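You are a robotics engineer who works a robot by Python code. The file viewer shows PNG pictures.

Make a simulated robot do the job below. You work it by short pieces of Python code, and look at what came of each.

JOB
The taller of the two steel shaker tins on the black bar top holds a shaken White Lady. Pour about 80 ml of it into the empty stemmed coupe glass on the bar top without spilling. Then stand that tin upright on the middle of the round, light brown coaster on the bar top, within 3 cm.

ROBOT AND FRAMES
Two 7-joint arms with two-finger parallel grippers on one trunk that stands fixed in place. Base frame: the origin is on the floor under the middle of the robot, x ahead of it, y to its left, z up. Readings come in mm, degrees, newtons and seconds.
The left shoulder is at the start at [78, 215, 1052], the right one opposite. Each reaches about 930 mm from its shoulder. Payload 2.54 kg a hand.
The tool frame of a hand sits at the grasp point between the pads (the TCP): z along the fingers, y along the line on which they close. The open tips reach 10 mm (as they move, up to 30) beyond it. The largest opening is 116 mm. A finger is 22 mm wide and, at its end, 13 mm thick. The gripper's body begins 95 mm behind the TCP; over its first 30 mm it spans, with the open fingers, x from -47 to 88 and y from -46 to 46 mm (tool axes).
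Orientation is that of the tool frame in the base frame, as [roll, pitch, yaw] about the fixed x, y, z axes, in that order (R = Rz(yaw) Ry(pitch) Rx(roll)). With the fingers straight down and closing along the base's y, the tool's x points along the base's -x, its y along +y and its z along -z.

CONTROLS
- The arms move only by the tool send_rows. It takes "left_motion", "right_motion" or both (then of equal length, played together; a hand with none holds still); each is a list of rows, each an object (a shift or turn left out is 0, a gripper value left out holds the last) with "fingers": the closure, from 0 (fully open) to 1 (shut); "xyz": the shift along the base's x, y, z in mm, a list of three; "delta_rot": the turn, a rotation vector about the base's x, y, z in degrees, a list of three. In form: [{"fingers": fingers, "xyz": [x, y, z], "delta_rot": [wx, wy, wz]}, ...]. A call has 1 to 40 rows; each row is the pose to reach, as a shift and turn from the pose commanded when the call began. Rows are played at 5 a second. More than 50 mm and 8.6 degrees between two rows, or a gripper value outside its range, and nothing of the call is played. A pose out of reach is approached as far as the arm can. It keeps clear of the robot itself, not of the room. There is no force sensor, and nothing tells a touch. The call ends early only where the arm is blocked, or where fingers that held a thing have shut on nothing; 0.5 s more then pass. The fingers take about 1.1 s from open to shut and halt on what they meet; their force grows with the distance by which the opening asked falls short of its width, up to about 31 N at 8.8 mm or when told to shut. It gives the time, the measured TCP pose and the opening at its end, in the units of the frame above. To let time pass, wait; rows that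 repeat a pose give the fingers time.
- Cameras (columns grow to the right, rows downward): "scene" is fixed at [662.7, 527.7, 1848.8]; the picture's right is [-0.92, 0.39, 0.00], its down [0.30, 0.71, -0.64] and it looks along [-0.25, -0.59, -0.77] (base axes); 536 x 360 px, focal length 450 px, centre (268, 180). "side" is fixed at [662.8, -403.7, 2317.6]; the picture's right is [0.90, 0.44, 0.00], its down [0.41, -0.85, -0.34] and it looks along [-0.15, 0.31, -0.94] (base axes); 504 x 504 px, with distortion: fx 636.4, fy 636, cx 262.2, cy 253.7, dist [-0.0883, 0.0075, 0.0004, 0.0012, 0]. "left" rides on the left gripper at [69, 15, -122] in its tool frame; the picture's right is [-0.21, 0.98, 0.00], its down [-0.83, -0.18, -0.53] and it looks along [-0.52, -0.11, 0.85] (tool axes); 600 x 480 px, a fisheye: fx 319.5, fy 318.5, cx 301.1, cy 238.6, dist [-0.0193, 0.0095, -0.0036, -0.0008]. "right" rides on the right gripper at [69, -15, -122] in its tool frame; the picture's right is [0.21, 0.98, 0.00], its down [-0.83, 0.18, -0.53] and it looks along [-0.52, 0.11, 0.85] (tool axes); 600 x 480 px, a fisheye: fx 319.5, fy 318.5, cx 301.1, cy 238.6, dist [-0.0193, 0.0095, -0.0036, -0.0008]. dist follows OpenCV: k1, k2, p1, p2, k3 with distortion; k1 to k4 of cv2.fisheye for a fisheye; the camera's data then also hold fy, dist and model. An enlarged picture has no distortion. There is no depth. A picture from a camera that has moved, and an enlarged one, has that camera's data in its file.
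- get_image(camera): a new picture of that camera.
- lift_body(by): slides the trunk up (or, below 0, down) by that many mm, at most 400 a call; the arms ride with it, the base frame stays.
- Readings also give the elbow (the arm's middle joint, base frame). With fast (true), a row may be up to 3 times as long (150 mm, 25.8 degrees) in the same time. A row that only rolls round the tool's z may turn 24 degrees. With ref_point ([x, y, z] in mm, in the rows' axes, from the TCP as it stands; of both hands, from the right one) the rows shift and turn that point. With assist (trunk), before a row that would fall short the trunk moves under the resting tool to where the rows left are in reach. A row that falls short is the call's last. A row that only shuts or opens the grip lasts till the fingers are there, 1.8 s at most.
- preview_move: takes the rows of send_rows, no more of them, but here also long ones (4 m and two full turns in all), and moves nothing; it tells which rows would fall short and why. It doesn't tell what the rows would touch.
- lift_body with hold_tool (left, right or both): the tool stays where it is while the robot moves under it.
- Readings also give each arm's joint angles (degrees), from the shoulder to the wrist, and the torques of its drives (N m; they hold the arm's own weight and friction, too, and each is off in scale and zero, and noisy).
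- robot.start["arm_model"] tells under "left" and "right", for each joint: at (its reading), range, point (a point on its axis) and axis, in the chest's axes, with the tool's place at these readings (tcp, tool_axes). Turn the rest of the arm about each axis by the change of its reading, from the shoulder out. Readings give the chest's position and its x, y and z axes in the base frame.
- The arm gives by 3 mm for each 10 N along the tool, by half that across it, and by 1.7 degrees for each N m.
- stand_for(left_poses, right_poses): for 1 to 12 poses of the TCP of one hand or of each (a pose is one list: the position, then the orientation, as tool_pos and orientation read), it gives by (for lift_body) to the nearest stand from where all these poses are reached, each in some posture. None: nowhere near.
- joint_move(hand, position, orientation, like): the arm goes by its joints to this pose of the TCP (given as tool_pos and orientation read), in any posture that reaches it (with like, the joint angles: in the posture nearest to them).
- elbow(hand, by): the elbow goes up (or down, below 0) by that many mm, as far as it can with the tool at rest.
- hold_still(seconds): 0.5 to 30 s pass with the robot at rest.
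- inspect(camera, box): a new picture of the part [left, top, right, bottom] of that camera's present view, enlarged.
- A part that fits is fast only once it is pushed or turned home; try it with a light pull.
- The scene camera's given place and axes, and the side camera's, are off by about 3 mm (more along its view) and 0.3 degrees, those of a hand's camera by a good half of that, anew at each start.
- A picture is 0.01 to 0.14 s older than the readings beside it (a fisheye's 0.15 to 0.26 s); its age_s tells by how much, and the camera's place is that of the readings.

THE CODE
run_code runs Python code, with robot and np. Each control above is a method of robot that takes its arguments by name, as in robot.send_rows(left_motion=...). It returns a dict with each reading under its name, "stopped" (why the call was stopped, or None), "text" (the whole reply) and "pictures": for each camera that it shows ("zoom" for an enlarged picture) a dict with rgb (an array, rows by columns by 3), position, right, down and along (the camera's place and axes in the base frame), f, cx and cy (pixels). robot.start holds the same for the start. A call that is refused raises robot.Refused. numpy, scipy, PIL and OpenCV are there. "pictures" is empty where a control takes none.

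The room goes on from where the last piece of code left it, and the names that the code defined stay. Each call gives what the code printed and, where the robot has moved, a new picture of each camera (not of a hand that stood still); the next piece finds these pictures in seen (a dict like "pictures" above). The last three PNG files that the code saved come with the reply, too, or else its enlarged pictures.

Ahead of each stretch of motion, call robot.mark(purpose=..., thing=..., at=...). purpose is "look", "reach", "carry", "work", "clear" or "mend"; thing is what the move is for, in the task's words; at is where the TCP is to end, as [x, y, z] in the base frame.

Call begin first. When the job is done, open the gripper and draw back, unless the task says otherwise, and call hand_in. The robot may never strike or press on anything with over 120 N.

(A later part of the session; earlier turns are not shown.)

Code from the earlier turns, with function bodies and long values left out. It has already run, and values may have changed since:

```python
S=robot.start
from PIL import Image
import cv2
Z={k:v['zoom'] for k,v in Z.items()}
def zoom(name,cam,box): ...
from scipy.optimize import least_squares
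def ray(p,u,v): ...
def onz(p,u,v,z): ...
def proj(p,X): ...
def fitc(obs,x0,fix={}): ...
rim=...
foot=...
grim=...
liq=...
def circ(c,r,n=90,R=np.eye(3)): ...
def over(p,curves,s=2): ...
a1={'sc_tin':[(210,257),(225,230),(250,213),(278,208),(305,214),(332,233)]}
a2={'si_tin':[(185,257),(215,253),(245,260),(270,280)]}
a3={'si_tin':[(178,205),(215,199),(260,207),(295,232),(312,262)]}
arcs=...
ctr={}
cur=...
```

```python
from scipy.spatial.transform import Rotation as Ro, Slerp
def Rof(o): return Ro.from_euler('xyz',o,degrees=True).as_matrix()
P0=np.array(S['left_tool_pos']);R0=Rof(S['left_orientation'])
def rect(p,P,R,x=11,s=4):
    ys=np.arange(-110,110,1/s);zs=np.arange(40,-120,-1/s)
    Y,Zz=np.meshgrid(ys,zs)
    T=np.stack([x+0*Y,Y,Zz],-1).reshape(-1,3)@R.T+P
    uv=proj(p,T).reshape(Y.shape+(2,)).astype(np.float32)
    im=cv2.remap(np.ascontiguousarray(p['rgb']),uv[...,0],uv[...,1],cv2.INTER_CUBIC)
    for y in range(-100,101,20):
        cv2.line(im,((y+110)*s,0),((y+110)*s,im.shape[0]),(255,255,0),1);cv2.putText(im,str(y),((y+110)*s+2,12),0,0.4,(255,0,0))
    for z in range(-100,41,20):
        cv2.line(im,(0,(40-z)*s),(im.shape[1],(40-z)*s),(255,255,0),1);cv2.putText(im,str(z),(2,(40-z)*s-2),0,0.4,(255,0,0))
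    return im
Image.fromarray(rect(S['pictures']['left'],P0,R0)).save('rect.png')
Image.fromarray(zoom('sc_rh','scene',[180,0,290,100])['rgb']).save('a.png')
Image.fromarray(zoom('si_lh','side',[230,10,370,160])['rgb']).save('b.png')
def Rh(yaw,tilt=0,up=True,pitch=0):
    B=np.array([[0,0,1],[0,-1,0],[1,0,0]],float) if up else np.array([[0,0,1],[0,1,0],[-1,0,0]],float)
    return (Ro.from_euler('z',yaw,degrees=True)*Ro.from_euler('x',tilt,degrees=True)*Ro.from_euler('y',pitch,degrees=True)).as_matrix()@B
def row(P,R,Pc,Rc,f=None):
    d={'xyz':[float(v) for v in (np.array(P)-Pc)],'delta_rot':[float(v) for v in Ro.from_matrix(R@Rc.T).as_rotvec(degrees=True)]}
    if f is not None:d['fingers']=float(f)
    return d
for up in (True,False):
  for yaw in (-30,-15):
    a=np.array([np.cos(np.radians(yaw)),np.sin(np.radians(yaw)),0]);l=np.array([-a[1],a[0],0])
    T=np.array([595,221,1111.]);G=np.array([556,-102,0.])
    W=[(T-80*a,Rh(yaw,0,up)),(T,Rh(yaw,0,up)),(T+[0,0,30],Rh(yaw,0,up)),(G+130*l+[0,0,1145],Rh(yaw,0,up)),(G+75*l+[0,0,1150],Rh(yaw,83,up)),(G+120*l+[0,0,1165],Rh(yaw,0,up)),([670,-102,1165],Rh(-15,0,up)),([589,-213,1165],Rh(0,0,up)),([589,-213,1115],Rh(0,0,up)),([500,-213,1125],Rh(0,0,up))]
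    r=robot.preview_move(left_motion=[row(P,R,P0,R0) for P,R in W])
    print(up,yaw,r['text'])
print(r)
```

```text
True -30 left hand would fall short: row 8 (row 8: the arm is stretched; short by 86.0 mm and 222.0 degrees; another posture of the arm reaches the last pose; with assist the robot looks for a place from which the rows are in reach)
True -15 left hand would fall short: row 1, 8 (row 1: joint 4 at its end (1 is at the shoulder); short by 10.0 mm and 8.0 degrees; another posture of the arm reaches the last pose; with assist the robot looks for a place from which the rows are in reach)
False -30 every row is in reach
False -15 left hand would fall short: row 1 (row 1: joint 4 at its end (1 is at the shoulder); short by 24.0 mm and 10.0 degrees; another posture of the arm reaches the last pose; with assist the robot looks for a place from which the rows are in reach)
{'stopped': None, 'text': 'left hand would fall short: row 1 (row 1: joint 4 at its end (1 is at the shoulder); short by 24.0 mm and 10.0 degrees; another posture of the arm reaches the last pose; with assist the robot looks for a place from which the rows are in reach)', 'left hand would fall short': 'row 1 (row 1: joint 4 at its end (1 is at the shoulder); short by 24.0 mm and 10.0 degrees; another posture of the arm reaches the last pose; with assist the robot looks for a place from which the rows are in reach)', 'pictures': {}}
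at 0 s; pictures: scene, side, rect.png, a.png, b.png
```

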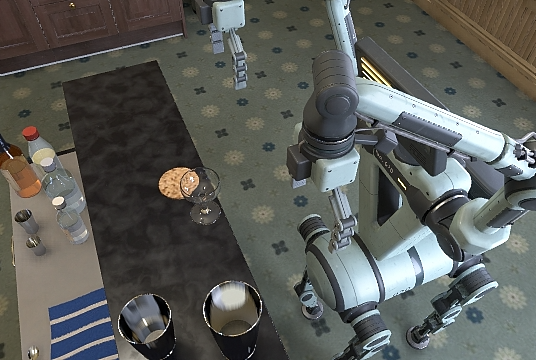

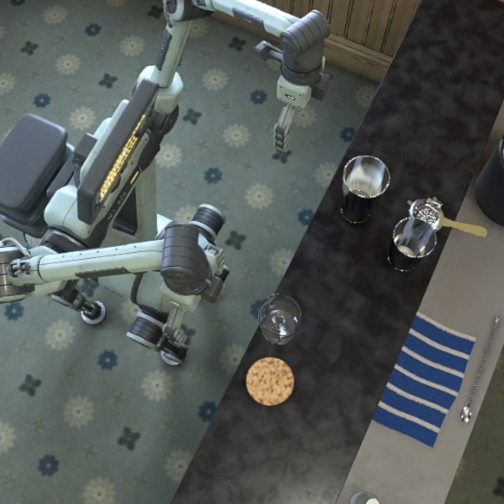

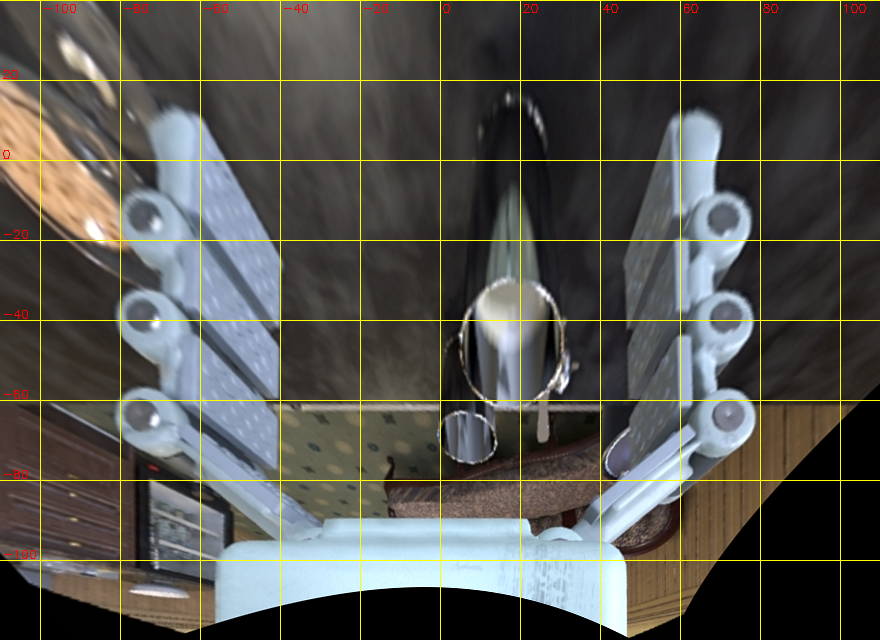

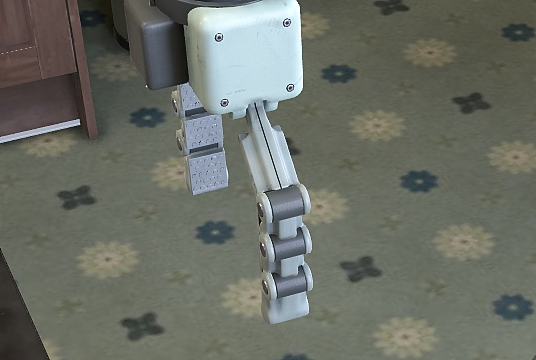

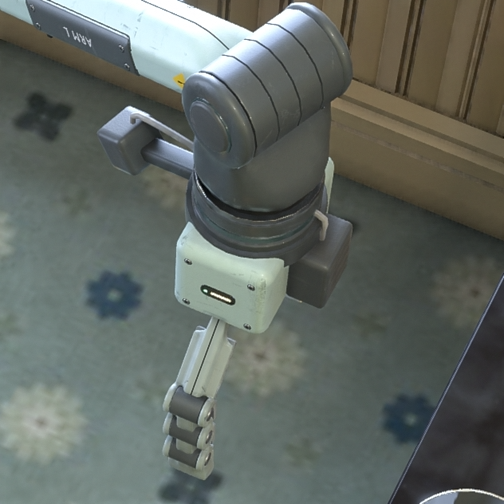

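```python
AM=S['arm_model'];CH=np.array(S['chest position'])
def fk(h,q,ch=None):
    m=AM[h];R=np.eye(3);t=np.zeros(3);pts=[]
    for i in range(7):
        p=np.array(m['point'][i]);a=np.array(m['axis'][i]);a=a/np.linalg.norm(a)
        pts.append(R@p+t)
        Ri=Ro.from_rotvec(a*np.radians(q[i]-m['at'][i])).as_matrix()
        t=R@(p-Ri@p)+t;R=R@Ri
    c=CH if ch is None else ch
    return R@np.array(m['tcp'])+t+c,R@np.array(m['tool_axes']).T,np.array(pts)+c
def ik(h,P,R,q0,w=0.02):
    rg=np.array(AM[h]['range']);mid=rg.mean(1);half=(rg[:,1]-rg[:,0])/2
    def res(q):
        p,r,_=fk(h,q)
        return np.r_[p-P,3*Ro.from_matrix(r@R.T).as_rotvec(degrees=True),w*(q-q0),3*((q-mid)/half)**6]
    s=least_squares(res,np.clip(q0,rg[:,0]+.1,rg[:,1]-.1),bounds=(rg[:,0],rg[:,1]),max_nfev=60)
    return s.x,np.linalg.norm(s.fun[:6])
def sim(h,W,q,P,R):
    for P1,R1 in W:
        sl=Slerp([0,1],Ro.from_matrix([R,R1]));worst=0
        for s in np.linspace(0,1,7)[1:]:
            q,e=ik(h,P+(np.array(P1)-P)*s,sl(s).as_matrix(),q);worst=max(worst,e)
        pts=fk(h,q)[2]
        print('  ',np.round(P1),q.round(),round(worst,1),'elb',pts[3].round(),'wr',pts[5].round())
        P,R=np.array(P1),R1
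PR=np.array(S['right_tool_pos']);RR=Rof(S['right_orientation'])
T=np.array([595,221,1111.]);G=np.array([556,-102,0.])
for up in (True,False):
    yaw=-30
    a=np.array([np.cos(np.radians(yaw)),np.sin(np.radians(yaw)),0]);l=np.array([-a[1],a[0],0])
    W=[(T-80*a,Rh(yaw,0,up)),(T,Rh(yaw,0,up)),(G+130*l+[0,0,1145],Rh(yaw,0,up)),(G+75*l+[0,0,1150],Rh(yaw,83,up)),(G+120*l+[0,0,1185],Rh(yaw,0,up)),([670,-102,1180 if up else 1215],Rh(-15,0,up)),([650,-213,1180 if up else 1215],Rh(0,0,up)),([589,-213,1115],Rh(0,0,up)),([500,-213,1125],Rh(0,0,up))]
    print('left',up,robot.preview_move(left_motion=[row(P,R,P0,R0) for P,R in W])['text'])
    sim('left',W,np.array(AM['left']['at']),P0,R0)
    yaw=28
    a=np.array([np.cos(np.radians(yaw)),np.sin(np.radians(yaw)),0]);l=np.array([-a[1],a[0],0])
    C=np.array([589,-213,1115.])
    W=[(T-80*a,Rh(yaw,0,up)),(T,Rh(yaw,0,up)),([580,50,1245],Rh(yaw,0,up)),(G-120*l+[0,0,1245],Rh(yaw,0,up)),(G-75*l+[0,0,1150],Rh(yaw,-83,up)),(C+[0,0,30],Rh(yaw,0,up)),(C,Rh(yaw,0,up)),(C-90*a,Rh(yaw,0,up))]
    print('right',up,robot.preview_move(right_motion=[row(P,R,PR,RR) for P,R in W])['text'])
    sim('right',W,np.array(AM['right']['at']),PR,RR)
```

```text
left True left hand would fall short: row 7 (row 7: joint 4 at its end (1 is at the shoulder); short by 75.0 mm and 231.0 degrees; another posture of the arm reaches the last pose; with assist the robot looks for a place from which the rows are in reach)
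   [ 526.  261. 1111.] [ 119.   99. -104.  135. -112.   15.   28.] 0.2 elb [  48.  564. 1030.] wr [ 322.  379. 1111.]
   [ 595.  221. 1111.] [  73.   82.  -61.  127. -138.   18.   53.] 0.1 elb [ 141.  560. 1044.] wr [ 392.  339. 1111.]
   [ 621.   11. 1145.] [  61.   29.  -39.  123. -156.   62.   41.] 0.1 elb [359. 375. 917.] wr [ 418.  128. 1145.]
   [ 594.  -37. 1150.] [  85.   35.  -66.  125. -161.   63.  -15.] 0.2 elb [ 375.  401. 1035.] wr [ 390.   81. 1150.]
   [ 616.    2. 1185.] [  79.   36.  -53.  121. -152.   60.   54.] 0.2 elb [ 368.  408. 1009.] wr [ 413.  120. 1185.]
   [ 670 -102 1180] [ 132.   12. -115.  102. -151.   61.  112.] 0.1 elb [ 340.  267. 1280.] wr [ 443.  -41. 1180.]
   [ 650 -213 1180] [ 128.  -14. -108.   79. -140.   81.  105.] 0.1 elb [ 347.  113. 1253.] wr [ 415. -213. 1180.]
   [ 589 -213 1115] [ 126.  -16. -108.   91. -141.   92.  114.] 0.1 elb [ 349.  102. 1244.] wr [ 354. -213. 1115.]
   [ 500 -213 1125] [ 136.  -18. -103.  100. -131.  100.  120.] 0.1 elb [ 309.   86. 1282.] wr [ 265. -213. 1125.]
right True every row is in reach
   [ 524.  183. 1111.] [ 129.    5. -109.  120. -158.   75.  120.] 0.1 elb [ 355. -227. 1268.] wr [ 317.   73. 1111.]
   [ 595.  221. 1111.] [ 132.   -3. -118.  105. -159.   62.  127.] 0.1 elb [ 342. -181. 1281.] wr [ 387.  111. 1111.]
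   [ 580   50 1245] [ 126.   35.  -93.  119. -145.   56.   89.] 0.1 elb [ 322. -397. 1228.] wr [ 373.  -60. 1245.]
   [ 612. -208. 1245.] [ 108.   72.  -76.  117. -114.   33.   40.] 0.1 elb [ 196. -542. 1096.] wr [ 405. -318. 1245.]
   [ 591. -168. 1150.] [  73.   71.  -51.  130. -139.   37.  -29.] 0.1 elb [ 204. -541. 1027.] wr [ 384. -279. 1150.]
   [ 589. -213. 1145.] [  37.   53.   -4.  129. -123.   51.   21.] 0.1 elb [ 222. -493.  897.] wr [ 382. -323. 1145.]
   [ 589. -213. 1115.] [  30.   50.   -1.  130. -125.   50.   17.] 0.0 elb [ 209. -482.  868.] wr [ 382. -323. 1115.]
   [ 510. -255. 1115.] [  10.   52.   25.  139. -111.   53.   11.] 0.1 elb [ 133. -494.  849.] wr [ 302. -366. 1115.]
left False every row is in reach
   [ 526.  261. 1111.] [  96.   99.  -83.  135. -118.   12. -144.] 0.1 elb [  43.  564. 1051.] wr [ 322.  378. 1111.]
   [ 595.  221. 1111.] [  71.   82.  -59.  127. -138.   19. -128.] 0.1 elb [ 142.  560. 1042.] wr [ 392.  339. 1111.]
   [ 621.   11. 1145.] [  69.   36.  -49.  123. -156.   58. -129.] 0.1 elb [356. 409. 963.] wr [ 418.  128. 1145.]
   [ 594.  -37. 1150.] [ 122.   37. -105.  125. -164.   53. -160.] 0.4 elb [ 327.  411. 1203.] wr [ 390.   80. 1151.]
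   [ 616.    2. 1185.] [  88.   40.  -63.  121. -152.   56. -117.] 0.2 elb [ 357.  428. 1051.] wr [ 412.  119. 1185.]
   [ 670 -102 1215] [ 134.   13. -112.  100. -147.   59.  -73.] 0.1 elb [ 333.  273. 1286.] wr [ 443.  -41. 1215.]
   [ 650 -213 1215] [ 130.  -13. -106.   76. -137.   79.  -79.] 0.1 elb [ 338.  115. 1265.] wr [ 415. -213. 1215.]
   [ 589 -213 1115] [ 126.  -16. -108.   91. -141.   92.  -65.] 0.1 elb [ 349.  102. 1245.] wr [ 354. -213. 1115.]
   [ 500 -213 1125] [ 136.  -19. -104.  100. -131.   99.  -59.] 0.1 elb [ 308.   86. 1284.] wr [ 265. -213. 1125.]
right False every row is in reach
   [ 524.  183. 1111.] [ 136.    2. -114.  120. -156.   72.  -52.] 0.1 elb [ 326. -210. 1301.] wr [ 317.   73. 1111.]
   [ 595.  221. 1111.] [ 134.   -4. -119.  105. -158.   61.  -51.] 0.1 elb [ 335. -176. 1288.] wr [ 387.  111. 1111.]
   [ 580   50 1245] [ 126.   34.  -93.  119. -145.   56.  -91.] 0.1 elb [ 321. -397. 1229.] wr [ 373.  -60. 1245.]
   [ 612. -208. 1245.] [ 120.   73.  -89.  117. -114.   30. -138.] 0.1 elb [ 185. -543. 1114.] wr [ 405. -318. 1245.]
   [ 591. -168. 1150.] [ 142.   71. -128.  130. -162.   26. -172.] 0.1 elb [ 167. -541. 1146.] wr [ 384. -278. 1150.]
   [ 589. -213. 1145.] [  94.   81.  -76.  129. -137.   24. -124.] 0.1 elb [ 149. -558. 1063.] wr [ 382. -323. 1145.]
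   [ 589. -213. 1115.] [  49.   77.  -33.  130. -137.   27. -132.] 0.1 elb [ 155. -554. 1008.] wr [ 382. -323. 1115.]
   [ 510. -255. 1115.] [  89.  101.  -75.  139. -131.   14. -129.] 0.2 elb [  29. -562. 1059.] wr [ 302. -366. 1115.]
at 0 s; pictures: scene, side
```

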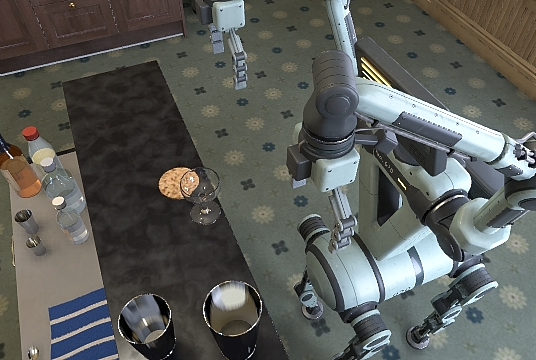

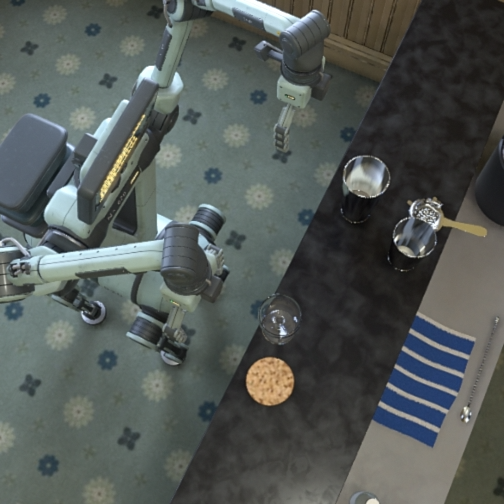

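```python
YAW=35
A=np.array([np.cos(np.radians(YAW)),np.sin(np.radians(YAW)),0]);L=np.array([-A[1],A[0],0]);UP=np.array([0,0,1.])
T=np.array([595,221.3,1111.]);G=np.array([556,-102.3,0.]);C=np.array([588.7,-212.6,984.])
def ease(n,k=0.25):
    t=(np.arange(n)+0.5)/n;v=np.minimum(1,np.minimum(t,1-t)/k);v=np.sin(v*np.pi/2);s=np.cumsum(v);return s/s[-1]
def bez(pts,s):
    p=np.array(pts,float)
    while len(p)>1:p=p[:-1]*(1-s)+p[1:]*s
    return p[0]
def steps(W,P,R):
    m=[0,0]
    for P1,R1 in W:
        m[0]=max(m[0],np.linalg.norm(P1-P));m[1]=max(m[1],np.degrees(Ro.from_matrix(R1@R.T).magnitude()));P,R=P1,R1
    return np.round(m,1)
Rg=Rh(YAW);pre=T-90*A
sl=Slerp([0,1],Ro.from_matrix([RR,Rg]))
print(Ro.from_matrix(Rg@RR.T).as_rotvec(degrees=True))
n=26
W1=[(bez([PR,[480,-90,1260],pre-70*A+[0,0,5],pre],s),sl(r).as_matrix()) for s,r in zip(ease(n),np.r_[ease(n-2,0.2),1,1])]
print(steps(W1,PR,RR))
hand=np.array([[x,y,z] for x in(-12,12) for y in(-80,-58,58,80) for z in(12,-65)]+[[x,y,z] for x in(-62,98) for y in(-48,48) for z in(-95,-170)])
for P,R in W1[1::2]:
    H=hand@R.T+P
    print(P.round(),'zmin',H[:,2].min().round(),'xmax',H[:,0].max().round(),'glass',(np.linalg.norm(H-(G+[0,0,1080]),axis=1).min()-46).round(),'tin',(np.linalg.norm((H-T)[:,:2],axis=1).min()-47).round(),'lhand',np.linalg.norm(H-[441,125,1300],axis=1).min().round())
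rest=[(T,Rg),(np.array([590,50,1245]),Rg),(G-120*L+[0,0,1245],Rg),(G-75*L+[0,0,1150],Rh(YAW,-83)),(C+[0,0,161],Rg),(C+[0,0,131],Rg),(C+[0,0,140]-90*A,Rg)]
print(robot.preview_move(right_motion=[row(P,R,PR,RR) for P,R in W1+rest])['text'])
sm={'l_tin':[(97,485),(115,445),(180,422),(240,435),(268,478),(245,520),(185,540),(120,522)]}
print(fitc(sm,[730,160,1110,43],fix={3:43}), onz(S['pictures']['side'],414,238,1115))
```

```text
[ 107.28348816   33.82635388 -107.28348816]
[24.4  7.6]
[ 443. -187. 1303.] zmin 1286.0 xmax 510.0 glass 190.0 tin 308.0 lhand 231.0
[ 449. -165. 1293.] zmin 1264.0 xmax 527.0 glass 182.0 tin 285.0 lhand 209.0
[ 456. -132. 1275.] zmin 1234.0 xmax 539.0 glass 166.0 tin 253.0 lhand 183.0
[ 462.  -92. 1253.] zmin 1203.0 xmax 542.0 glass 133.0 tin 218.0 lhand 161.0
[ 467.  -51. 1230.] zmin 1173.0 xmax 539.0 glass 115.0 tin 186.0 lhand 146.0
[ 472.   -9. 1205.] zmin 1147.0 xmax 544.0 glass 112.0 tin 158.0 lhand 140.0
[ 477.   32. 1181.] zmin 1125.0 xmax 553.0 glass 86.0 tin 134.0 lhand 123.0
[ 482.   71. 1159.] zmin 1109.0 xmax 559.0 glass 63.0 tin 114.0 lhand 103.0
[ 489.  105. 1140.] zmin 1084.0 xmax 562.0 glass 71.0 tin 94.0 lhand 94.0
[ 498.  135. 1125.] zmin 1063.0 xmax 565.0 glass 104.0 tin 77.0 lhand 96.0
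[ 508.  156. 1115.] zmin 1052.0 xmax 567.0 glass 119.0 tin 64.0 lhand 97.0
[ 518.  167. 1112.] zmin 1050.0 xmax 573.0 glass 128.0 tin 54.0 lhand 99.0
[ 521.  170. 1111.] zmin 1049.0 xmax 577.0 glass 129.0 tin 50.0 lhand 99.0
right hand would fall short: row 29, 30, 33 (row 29: joint 3 at its end (1 is at the shoulder); short by 8.0 mm and 0.0 degrees; another posture of the arm reaches the last pose; with assist the robot looks for a place from which the rows are in reach)
(array([ 726.8,  160.1, 1117.3,   43. ]), np.float64(0.25)) [ 734.89791476  156.48095627 1115.        ]
at 0 s; pictures: scene, side
```

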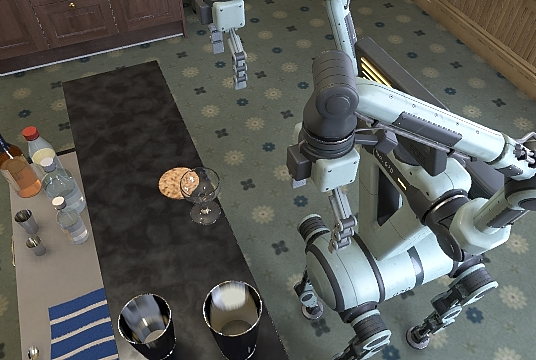

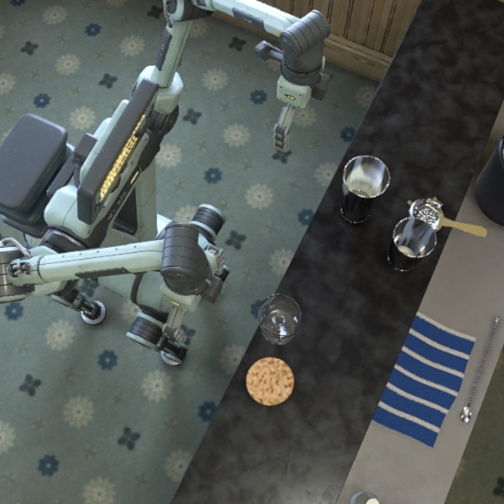

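```python
def AL(y):
    a=np.array([np.cos(np.radians(y)),np.sin(np.radians(y)),0]);return a,np.array([-a[1],a[0],0])
def plan(y1,y2,y3):
    a,l=AL(y1);a2,l2=AL(y2);a3,_=AL(y3)
    Rg=Rh(y1);pre=T-90*a;sl=Slerp([0,1],Ro.from_matrix([RR,Rg]));n=26
    W1=[(bez([PR,[470,-90,1265],pre-70*a+[0,0,5],pre],s),sl(r).as_matrix()) for s,r in zip(ease(n),np.r_[ease(n-2,0.2),1,1])]
    rest=[(T,Rg),(T+[0,-20,50],Rg),(np.array([595,50,1245]),Rh((y1+y2)/2)),(G-120*l2+[0,0,1245],Rh(y2,-20)),(G-100*l2+[0,0,1190],Rh(y2,-55)),(G-75*l2+[0,0,1150],Rh(y2,-83)),(G-100*l2+[0,0,1170],Rh(y2,-45)),(C+[0,0,161],Rh(y3)),(C+[0,0,131],Rh(y3)),(C+[0,0,150]-90*a3,Rh(y3))]
    return W1,rest
for ys in [(35,20,25),(30,20,25),(28,28,28),(25,25,25),(20,20,20),(25,15,25),(20,17,30),(15,15,15),(30,15,35)]:
    W1,rest=plan(*ys)
    print(ys,robot.preview_move(right_motion=[row(P,R,PR,RR) for P,R in W1+rest])['text'])
W1,rest=plan(25,20,25)
sim('right',W1[3::4]+rest,np.array(AM['right']['at']),PR,RR)
```

```text
(35, 20, 25) every row is in reach
(30, 20, 25) every row is in reach
(28, 28, 28) every row is in reach
(25, 25, 25) every row is in reach
(20, 20, 20) right hand would fall short: row 36 (row 36: joint 4 at its end (1 is at the shoulder); short by 9.0 mm and 0.0 degrees; the last pose is in reach with the trunk moved by -50.0 mm; with assist the robot looks for a place from which the rows are in reach)
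(25, 15, 25) every row is in reach
(20, 17, 30) every row is in reach
(15, 15, 15) right hand would fall short: row 36 (row 36: joint 4 at its end (1 is at the shoulder); short by 35.0 mm and 0.0 degrees; the last pose is in reach with the trunk moved by -50.0 mm; with assist the robot looks for a place from which the rows are in reach)
(30, 15, 35) right hand would fall short: row 36 (row 36: joint 7 at its end (1 is at the shoulder); short by 23.0 mm and 0.0 degrees; another posture of the arm reaches the last pose; with assist the robot looks for a place from which the rows are in reach)
   [ 447. -165. 1294.] [ 157.   29. -119.   66.  -29.  114. -127.] 0.6 elb [ 211. -370. 1337.] wr [ 452. -217. 1523.]
   [ 456.  -88. 1255.] [140.  42. -93.  84. -35.  91. -87.] 0.1 elb [ 256. -435. 1260.] wr [ 443. -222. 1448.]
   [ 462.    0. 1207.] [124.  49. -80. 109. -53.  58. -48.] 0.0 elb [ 280. -465. 1192.] wr [ 401. -183. 1340.]
   [ 471.   85. 1160.] [ 114.   42.  -80.  128. -112.   42.   24.] 0.0 elb [ 325. -436. 1167.] wr [ 346. -102. 1228.]
   [ 488.  151. 1125.] [ 116.   20.  -93.  130. -157.   69.   88.] 0.1 elb [ 380. -317. 1199.] wr [ 301.    9. 1142.]
   [ 509.  181. 1112.] [ 138.   -0. -113.  121. -152.   76.  129.] 0.1 elb [ 316. -195. 1309.] wr [ 296.   82. 1112.]
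   [ 595.  221. 1111.] [ 133.   -5. -118.  104. -155.   65.  127.] 0.1 elb [ 339. -169. 1283.] wr [ 382.  122. 1111.]
   [ 595.  201. 1161.] [ 135.    2. -113.  105. -152.   62.  120.] 0.1 elb [ 330. -206. 1297.] wr [ 382.  102. 1161.]
   [ 595   50 1245] [ 132.   30.  -99.  117. -145.   59.   95.] 0.1 elb [ 314. -374. 1257.] wr [ 378.  -40. 1245.]
   [ 597. -215. 1245.] [ 115.   73.  -81.  123. -127.   42.   35.] 0.1 elb [ 188. -543. 1107.] wr [ 376. -295. 1245.]
   [ 590. -196. 1190.] [  90.   72.  -62.  130. -139.   45.    5.] 0.1 elb [ 200. -543. 1062.] wr [ 369. -277. 1190.]
   [ 582. -173. 1150.] [  52.   55.  -24.  135. -145.   60.  -38.] 0.1 elb [ 252. -497.  939.] wr [ 361. -253. 1150.]
   [ 590. -196. 1170.] [  49.   50.  -14.  131. -138.   63.  -11.] 0.1 elb [ 264. -479.  917.] wr [ 369. -277. 1170.]
   [ 589. -213. 1145.] [  38.   48.   -3.  130. -129.   58.   21.] 0.0 elb [ 239. -473.  878.] wr [ 376. -312. 1145.]
   [ 589. -213. 1115.] [  31.   45.   -0.  132. -131.   56.   18.] 0.0 elb [ 222. -463.  851.] wr [ 376. -312. 1115.]
   [ 507. -251. 1134.] [  18.   51.   22.  141. -116.   59.   18.] 0.1 elb [ 160. -492.  855.] wr [ 294. -350. 1134.]
at 0 s; pictures: scene, side
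```

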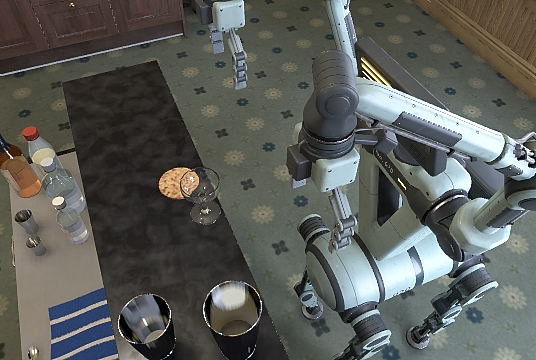

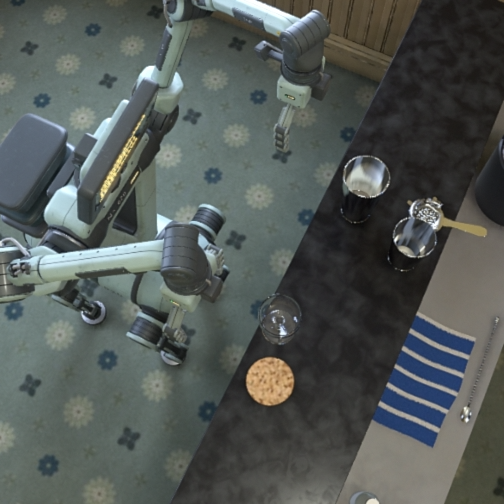

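```python
YAW=26;A,L=AL(YAW);Rg=Rh(YAW)
W1,rest=plan(YAW,YAW,YAW)
pv=robot.preview_move(right_motion=[row(P,R,PR,RR) for P,R in W1+rest])['text'];print(pv,steps(W1,PR,RR))
cmd={'P':PR.copy(),'R':RR.copy()}
def go(W,fing=None):
    global last
    rows=[row(P,R,cmd['P'],cmd['R'],None if fing is None else fing[i]) for i,(P,R) in enumerate(W)]
    last=robot.send_rows(right_motion=rows)
    cmd['P'],cmd['R']=np.array(W[-1][0],float),W[-1][1]
    print(last['text'])
    print('err',(np.array(last['right_tool_pos'])-cmd['P']).round(1),Ro.from_matrix(Rof(last['right_orientation'])@cmd['R'].T).as_rotvec(degrees=True).round(2))
    return last
def pvw(W): return robot.preview_move(right_motion=[row(P,R,cmd['P'],cmd['R']) for P,R in W])['text']
if 'every row' in pv:
    robot.mark(purpose='reach',thing='taller steel shaker tin',at=[float(v) for v in T])
    go(W1)
```

```text
every row is in reach [25.5  7.9]
time_s: 5.4
left_tool_pos: [441.1, 193.9, 1306.5]
left_orientation: [-180.0, 0.1, 180.0]
left_gripper_width: 115.8
left_joint angles: [168.4, 16.8, -145.0, 62.9, -22.6, 115.2, -156.8]
left_joint torques: [11.29, -1.81, 1.8, -7.12, 0.13, -0.19, 0.11]
left_elbow: [161.2, 303.3, 1381.3]
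right_tool_pos: [514.9, 181.7, 1111.7]
right_orientation: [-140.7, -89.8, -13.3]
right_gripper_width: 116.2
right_joint angles: [142.1, -1.2, -116.0, 121.0, 28.4, -72.1, -46.8]
right_joint torques: [11.71, 6.09, 4.55, -6.38, -1.25, -0.99, 0.17]
right_elbow: [299.5, -190.3, 1322.7]
right joints allow a turn about the tool's z of: [300.0, -30.0]
trunk travel left (down, up): [-289.0, 0.0]
chest position: [48.1, 0.2, 1052.9]
chest axes: [[1.0, 0.0, -0.0001], [0.0, 1.0, 0.0], [0.0001, 0.0, 1.0]]
err [ 0.8 -0.1  0.7] [ 0.05  0.19 -0.  ]
at 5 s; pictures: scene, right, side
```

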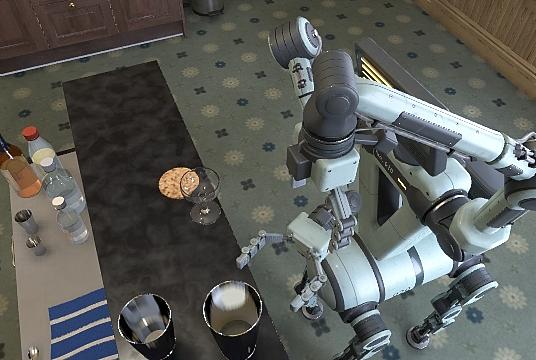

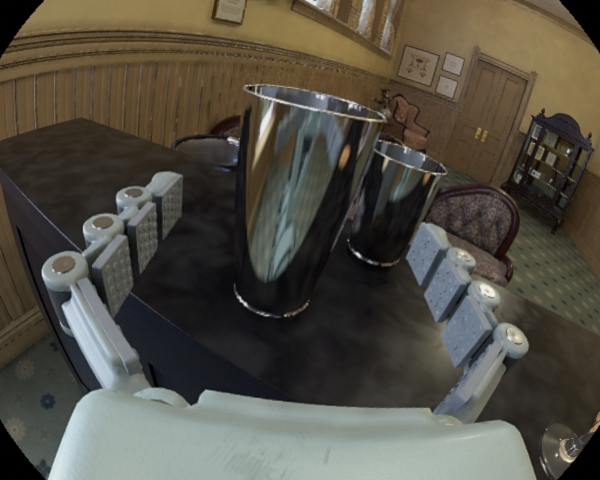

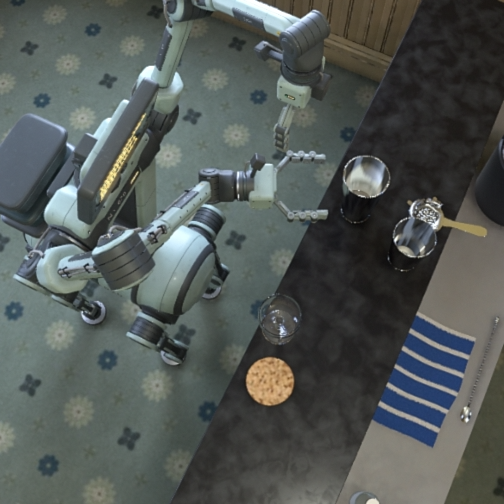

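```python
pg=seen['right']
zoom('r_tin','right',[205,65,415,335])
cur=[circ([595,221.3,1155],47.2),circ([595,221.3,991],34)]
Image.fromarray(over(Z['r_tin'],cur)).save('a.png')
Image.fromarray(zoom('r_c','right',[520,390,600,480])['rgb']).save('b.png')
print(pvw(rest))
for y2 in (10,15,20,26,30):
  for tl in (83,90,100):
    a2,l2=AL(y2)
    W=[(T,Rg),(T+[0,-20,50],Rg),(np.array([595,50,1245]),Rh((YAW+y2)/2)),(G-120*l2+[0,0,1245],Rh(y2,-20)),(G-100*l2+[0,0,1190],Rh(y2,-55)),(G-75*l2+[0,0,1150],Rh(y2,-tl))]
    print(y2,tl,pvw(W))
sim('right',rest,np.array(last['right_joint angles']),cmd['P'],cmd['R'])
```

```text
every row is in reach
10 83 every row is in reach
10 90 every row is in reach
10 100 every row is in reach
15 83 every row is in reach
15 90 every row is in reach
15 100 every row is in reach
20 83 every row is in reach
20 90 every row is in reach
20 100 every row is in reach
26 83 every row is in reach
26 90 every row is in reach
26 100 every row is in reach
30 83 every row is in reach
30 90 every row is in reach
30 100 every row is in reach
   [ 595.  221. 1111.] [107.   4. -95. 104.  13. -73. -82.] 0.0 elb [ 414. -218. 1152.] wr [ 384.  118. 1111.]
   [ 595.  201. 1161.] [107.   8. -88. 105.  18. -72. -90.] 0.0 elb [ 412. -241. 1158.] wr [ 384.   98. 1161.]
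   [ 595   50 1245] [ 114.   32.  -81.  117.   33.  -63. -101.] 0.0 elb [ 356. -386. 1181.] wr [ 384.  -53. 1245.]
   [ 609. -210. 1245.] [ 133.   72. -104.  119.   61.  -28. -149.] 0.1 elb [ 171. -543. 1134.] wr [ 397. -313. 1245.]
   [ 600. -192. 1190.] [ 144.   72. -124.  126.   36.  -25. -159.] 0.2 elb [ 159. -543. 1146.] wr [ 389. -295. 1190.]
   [ 589. -170. 1150.] [ 148.   69. -135.  131.   14.  -28. -166.] 0.2 elb [ 163. -537. 1163.] wr [ 378. -273. 1150.]
   [ 600. -192. 1170.] [ 135.   74. -117.  127.   32.  -26. -150.] 0.2 elb [ 164. -547. 1126.] wr [ 389. -295. 1170.]
   [ 589. -213. 1145.] [ 111.   81.  -94.  130.   36.  -26. -115.] 0.0 elb [ 147. -558. 1078.] wr [ 377. -316. 1145.]
   [ 589. -213. 1115.] [  99.   82.  -88.  131.   26.  -25. -109.] 0.0 elb [ 144. -559. 1065.] wr [ 377. -316. 1115.]
   [ 508. -252. 1134.] [  89.  100.  -70.  140.   50.  -20. -127.] 0.1 elb [  37. -563. 1060.] wr [ 297. -355. 1134.]
at 5 s; pictures: scene, side, a.png, b.png
```

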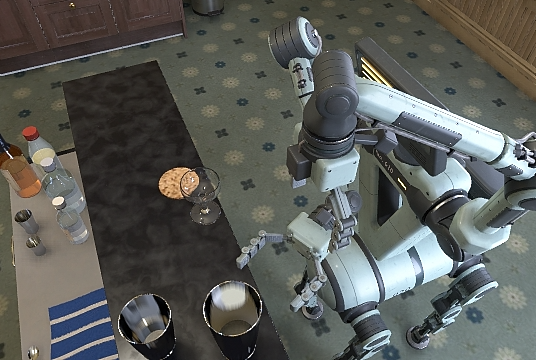

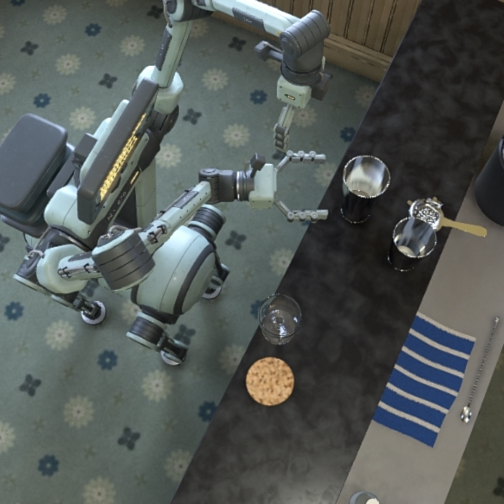

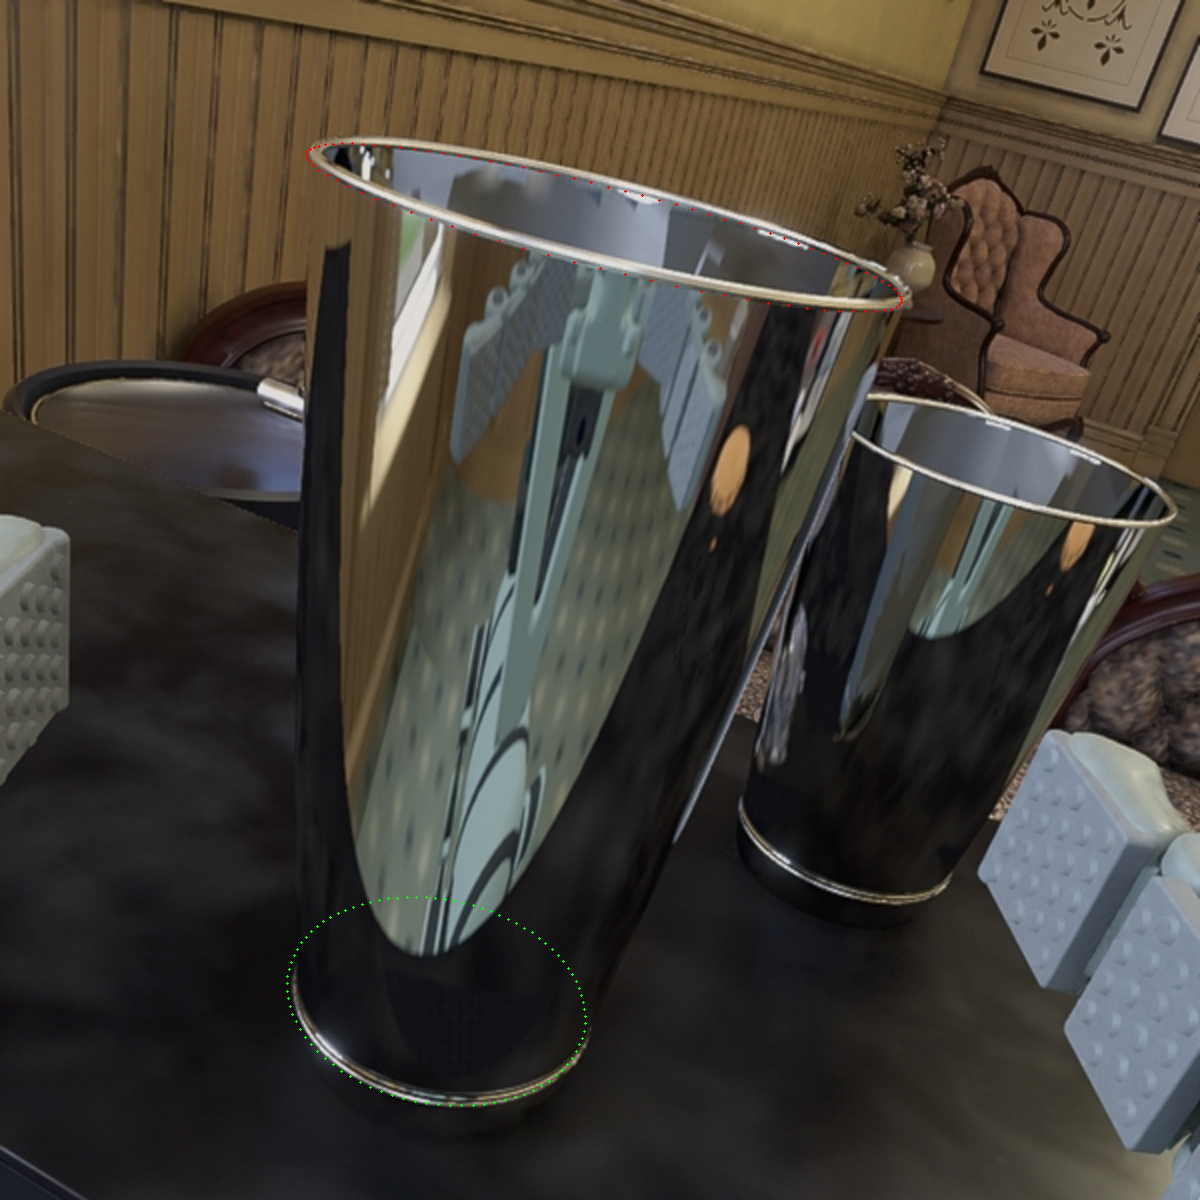

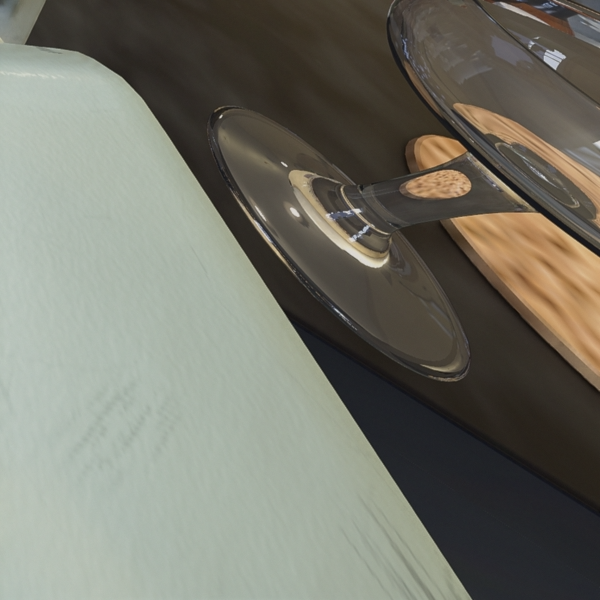

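```python
zoom('r_c2','right',[584,370,600,470])
def vrect(p,c,zlo=970,zhi=1120,w=60,s=8,grid=True):
    d=np.array(c[:2])-np.array(p['position'][:2]);d/=np.linalg.norm(d);e=np.array([d[1],-d[0]])
    U,Zz=np.meshgrid(np.arange(-w,w,1/s),np.arange(zhi,zlo,-1/s))
    X=np.stack([c[0]+U*e[0],c[1]+U*e[1],Zz],-1).reshape(-1,3)
    uv=proj(p,X).reshape(U.shape+(2,)).astype(np.float32)
    im=cv2.remap(np.ascontiguousarray(p['rgb']),uv[...,0],uv[...,1],cv2.INTER_CUBIC)
    im=(255*(im/255.)**0.65).astype(np.uint8)
    if grid:
        for u in range(-w,w,10):
            for z in range(zlo,zhi,10):
                cv2.drawMarker(im,((u+w)*s,(zhi-z)*s),(255,255,0),0,5,1)
            cv2.putText(im,str(u),((u+w)*s,12),0,0.4,(255,0,0))
        for z in range(zlo,zhi,10):cv2.putText(im,str(z),(2,(zhi-z)*s),0,0.4,(255,0,0))
    return im
Image.fromarray(vrect(Z['r_c2'],G)).save('a.png')
zoom('l_gl','left',[80,190,180,290])
Image.fromarray(vrect(Z['l_gl'],G,zhi=1150)).save('b.png')
zoom('sc_gl2','scene',[170,163,236,229])
Image.fromarray(vrect(Z['sc_gl2'],G,zhi=1150)).save('c.png')
print(Z['r_c2']['position'])
```

```text
[ 397.4  140.7 1180.4]
at 5 s; pictures: a.png, b.png, c.png
```

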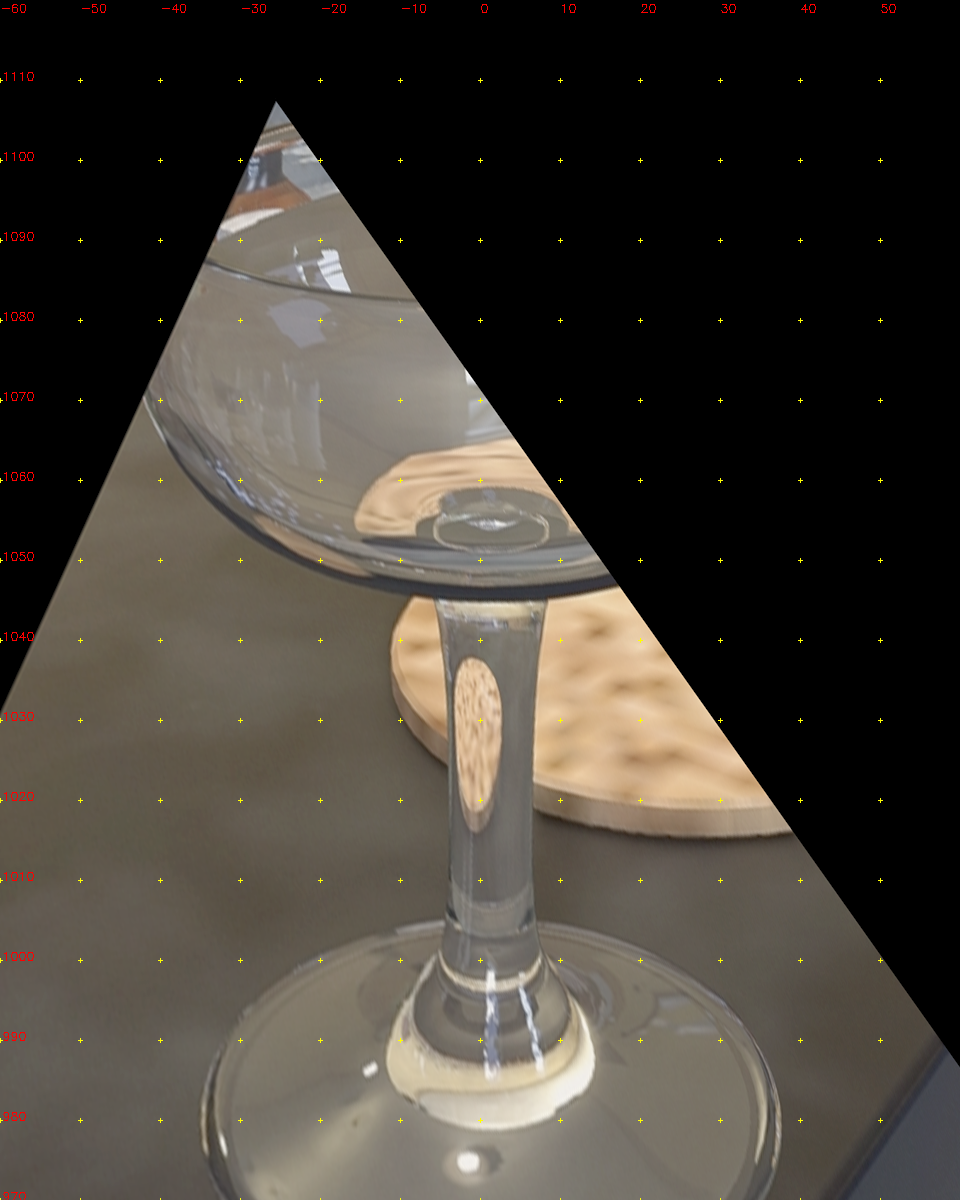

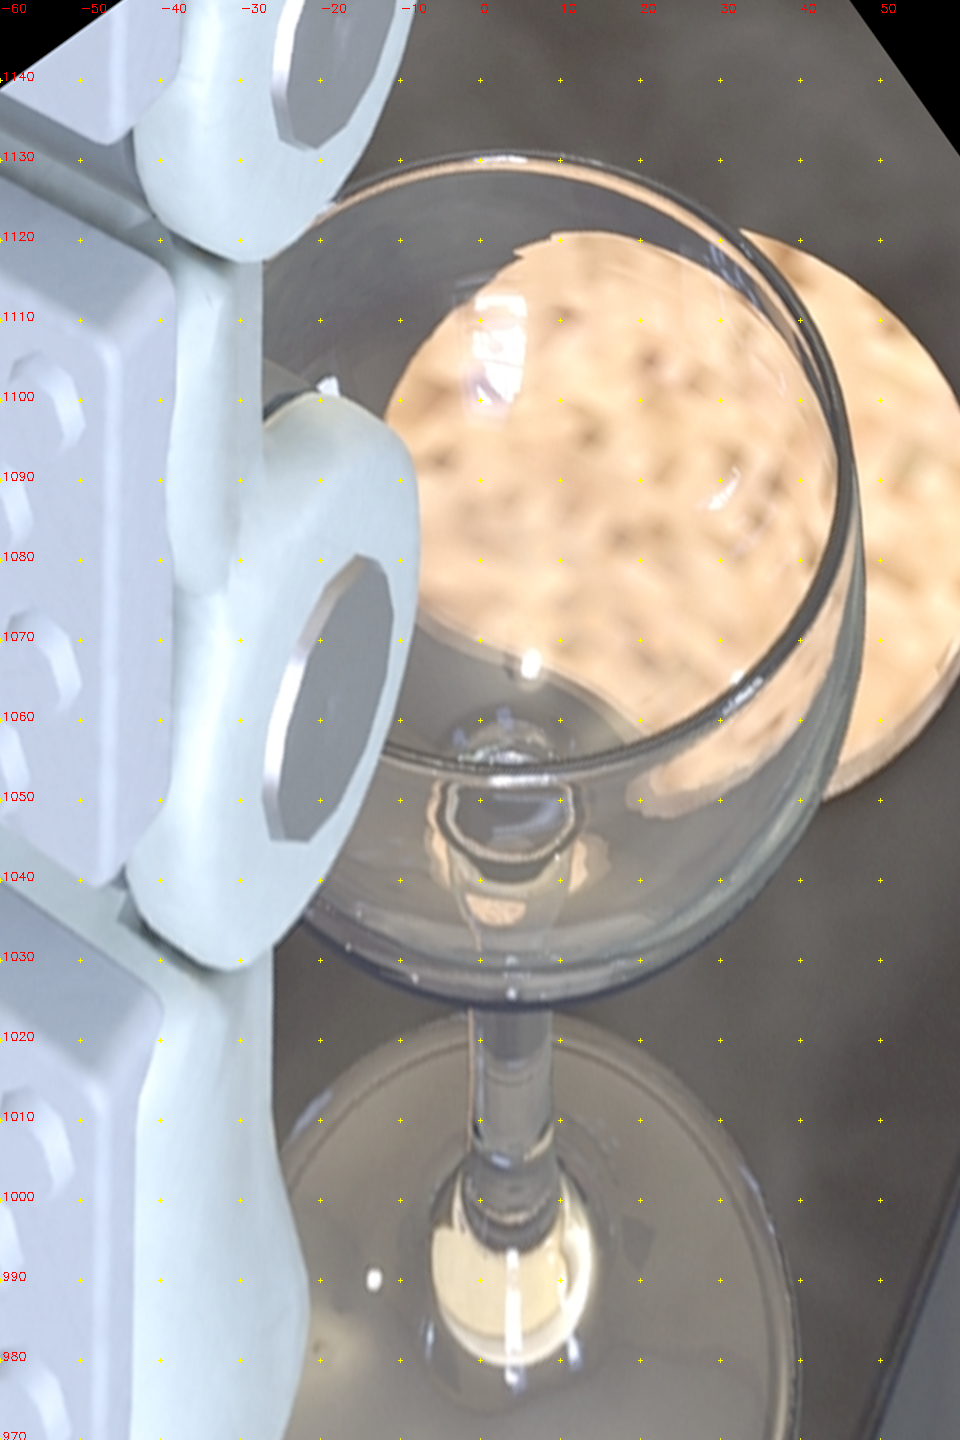

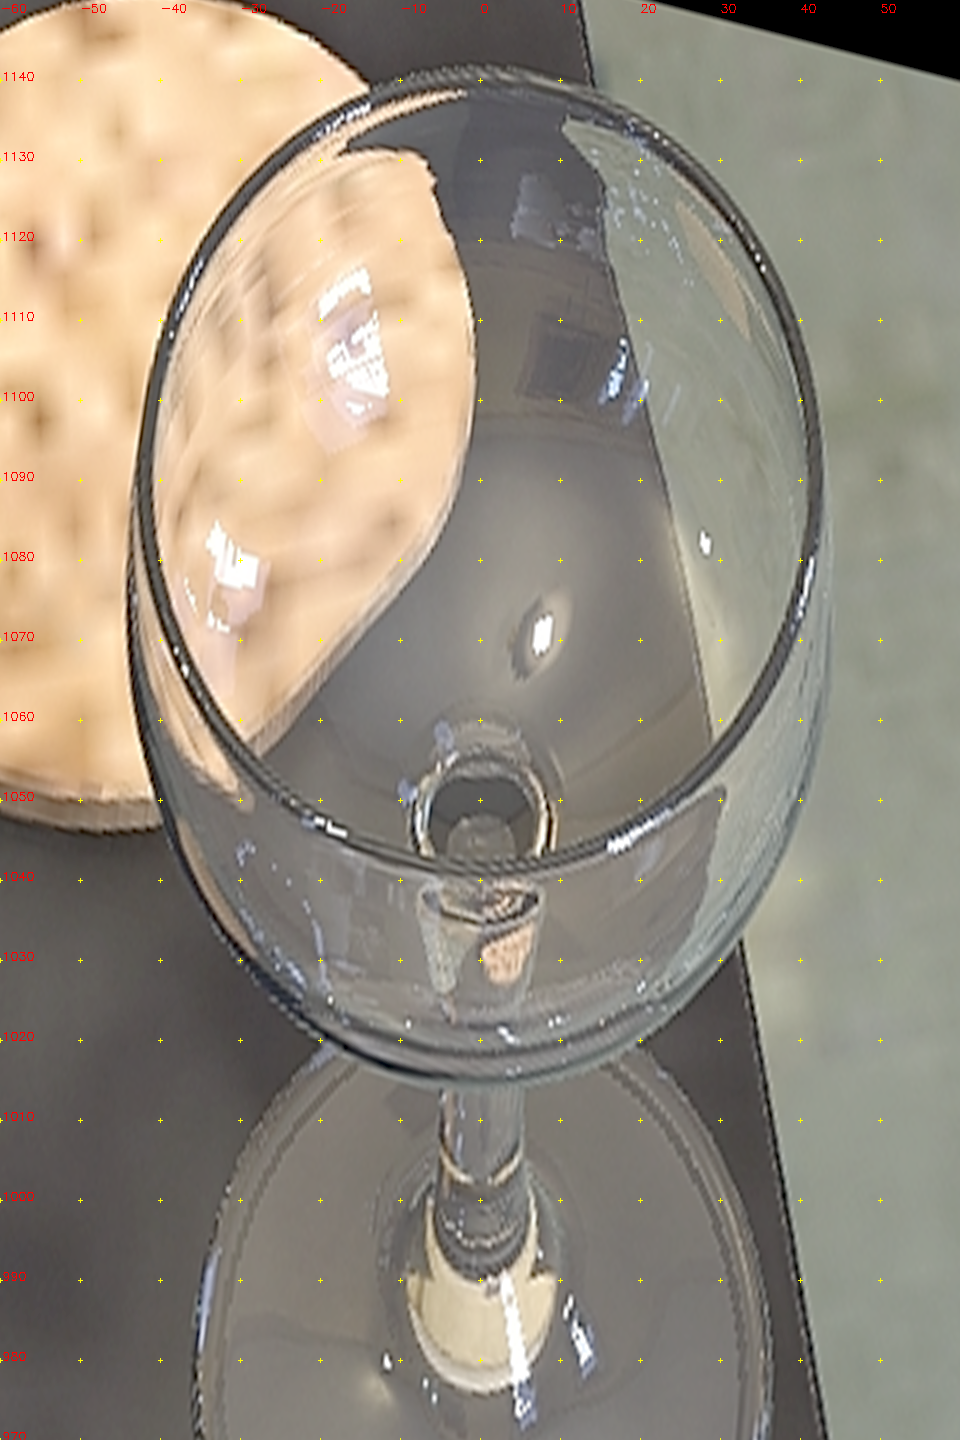

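```python
sil={'r_c2':(1.4,1120,[(143,400),(165,445),(200,490),(250,535),(300,566),(350,585),(400,595),(490,600),(560,597),(615,588)],[(207,262),(300,286),(415,301)]),
'l_gl':(3.8,1150,[(865,590),(858,690),(822,800),(770,875),(700,945),(620,990),(510,1010),(400,990),(305,920)],[(505,157),(510,767),(846,460)]),
'sc_gl2':(0,1150,[(127,620),(140,740),(180,860),(240,965),(320,1040),(400,1077),(480,1088),(560,1078),(640,1040),(740,940),(800,815),(832,620)],[(480,72),(480,866),(815,460),(145,460)])}
zs=np.arange(1050,1095,2.)
print(zs)
for k,(u0,zh,pts,rp) in sil.items():
    o=Z[k]['position'];D=np.linalg.norm(o[:2]-G[:2])
    def rz(px,py,z):
        u=px/8-60-u0;zz=zh-py/8;t=(z-o[2])/(zz-o[2]);return np.hypot(u*t,D*(1-t))
    s=least_squares(lambda q:[rz(*p,q[0])-41.9 for p in rp],[1094.]);print(k,'rim z',s.x,s.fun.round(1))
    dz=s.x[0]-1094
    print(np.min([rz(*p,zs+dz) for p in pts],0).round(1))
def tinV(th,h=0,r0=32.0,r1=46.2,H=172):
    th=np.radians(th);s=np.linspace(0,H,600);r=r0+(r1-r0)*s/H
    # liquid where s*cos - x*sin < H*cos - r1*sin + h
    x0=np.clip(((s-H)*np.cos(th)+r1*np.sin(th)-h)/np.sin(th)/r,-1,1)
    return np.mean(r*r*(np.arccos(x0)-x0*np.sqrt(1-x0*x0)))*H/1000
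print([(t,round(tinV(t),1)) for t in range(68,86)])
```

```text
[1050. 1052. 1054. 1056. 1058. 1060. 1062. 1064. 1066. 1068. 1070. 1072.
 1074. 1076. 1078. 1080. 1082. 1084. 1086. 1088. 1090. 1092. 1094.]
r_c2 rim z [1096.19314398] [ 0.6 -0.2 -0.2]
[15.4 19.7 24.  28.3 32.6 34.8 37.1 38.5 40.4 41.4 42.8 43.3 44.2 45.7
 47.7 50.3 53.2 56.5 60.1 63.9 67.9 72.1 76.4]
l_gl rim z [1096.49253264] [-0.7 -0.9 -0.2]
[25.7 27.5 29.3 31.1 32.9 34.7 36.1 37.4 38.8 40.2 41.6 43.1 43.8 44.1
 44.  44.  44.1 44.3 44.6 45.  45.5 46.  46.7]
sc_gl2 rim z [1094.62081904] [-0.  -0.  -0.1 -0.1]
[28.  29.6 31.1 32.6 34.2 35.7 37.2 38.7 40.3 41.8 42.5 43.3 43.8 43.9
 43.9 44.  44.2 44.4 44.7 45.1 45.5 45.9 46.5]
[(68, np.float64(257.9)), (69, np.float64(238.3)), (70, np.float64(218.7)), (71, np.float64(199.4)), (72, np.float64(180.3)), (73, np.float64(161.6)), (74, np.float64(143.3)), (75, np.float64(125.6)), (76, np.float64(108.5)), (77, np.float64(92.1)), (78, np.float64(76.5)), (79, np.float64(61.7)), (80, np.float64(47.9)), (81, np.float64(35.2)), (82, np.float64(23.8)), (83, np.float64(13.9)), (84, np.float64(5.9)), (85, np.float64(0.6))]
at 5 s; pictures: none, as the robot has not moved
```

```python
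Tg=T-2*A-[0.6,0,0.6]
Ps=cmd['P'].copy()
W=[(Ps+(Tg-Ps)*s,Rg) for s in ease(7,0.35)]+[(Tg,Rg)]
robot.mark(purpose='reach',thing='taller steel shaker tin',at=[float(v) for v in Tg])
go(W,[0]*7+[0.42])
```

```text
time_s: 8.0
left_tool_pos: [441.0, 193.9, 1306.6]
left_orientation: [-180.0, 0.1, 180.0]
left_gripper_width: 115.8
left_joint angles: [168.4, 16.8, -144.9, 62.8, -22.6, 115.2, -156.8]
left_joint torques: [11.48, -2.06, 1.88, -7.04, 0.17, -0.16, 0.09]
left_elbow: [164.0, 305.6, 1380.6]
right_tool_pos: [591.4, 220.3, 1110.7]
right_orientation: [-165.4, -89.8, 11.5]
right_gripper_width: 89.4
right_joint angles: [136.1, -5.5, -120.1, 104.6, 24.8, -62.3, -49.5]
right_joint torques: [14.7, 6.83, 4.99, -7.17, -1.0, -1.18, 0.22]
right_elbow: [325.2, -162.4, 1295.2]
right joints allow a turn about the tool's z of: [280.0, -40.0]
trunk travel left (down, up): [-289.0, 0.0]
chest position: [47.9, 0.2, 1052.9]
chest axes: [[1.0, 0.0, 0.0001], [0.0, 1.0, -0.0001], [-0.0001, 0.0001, 1.0]]
err [-1.2 -0.1  0.3] [-0.04  0.2   0.1 ]
at 8 s; pictures: scene, right, side
```

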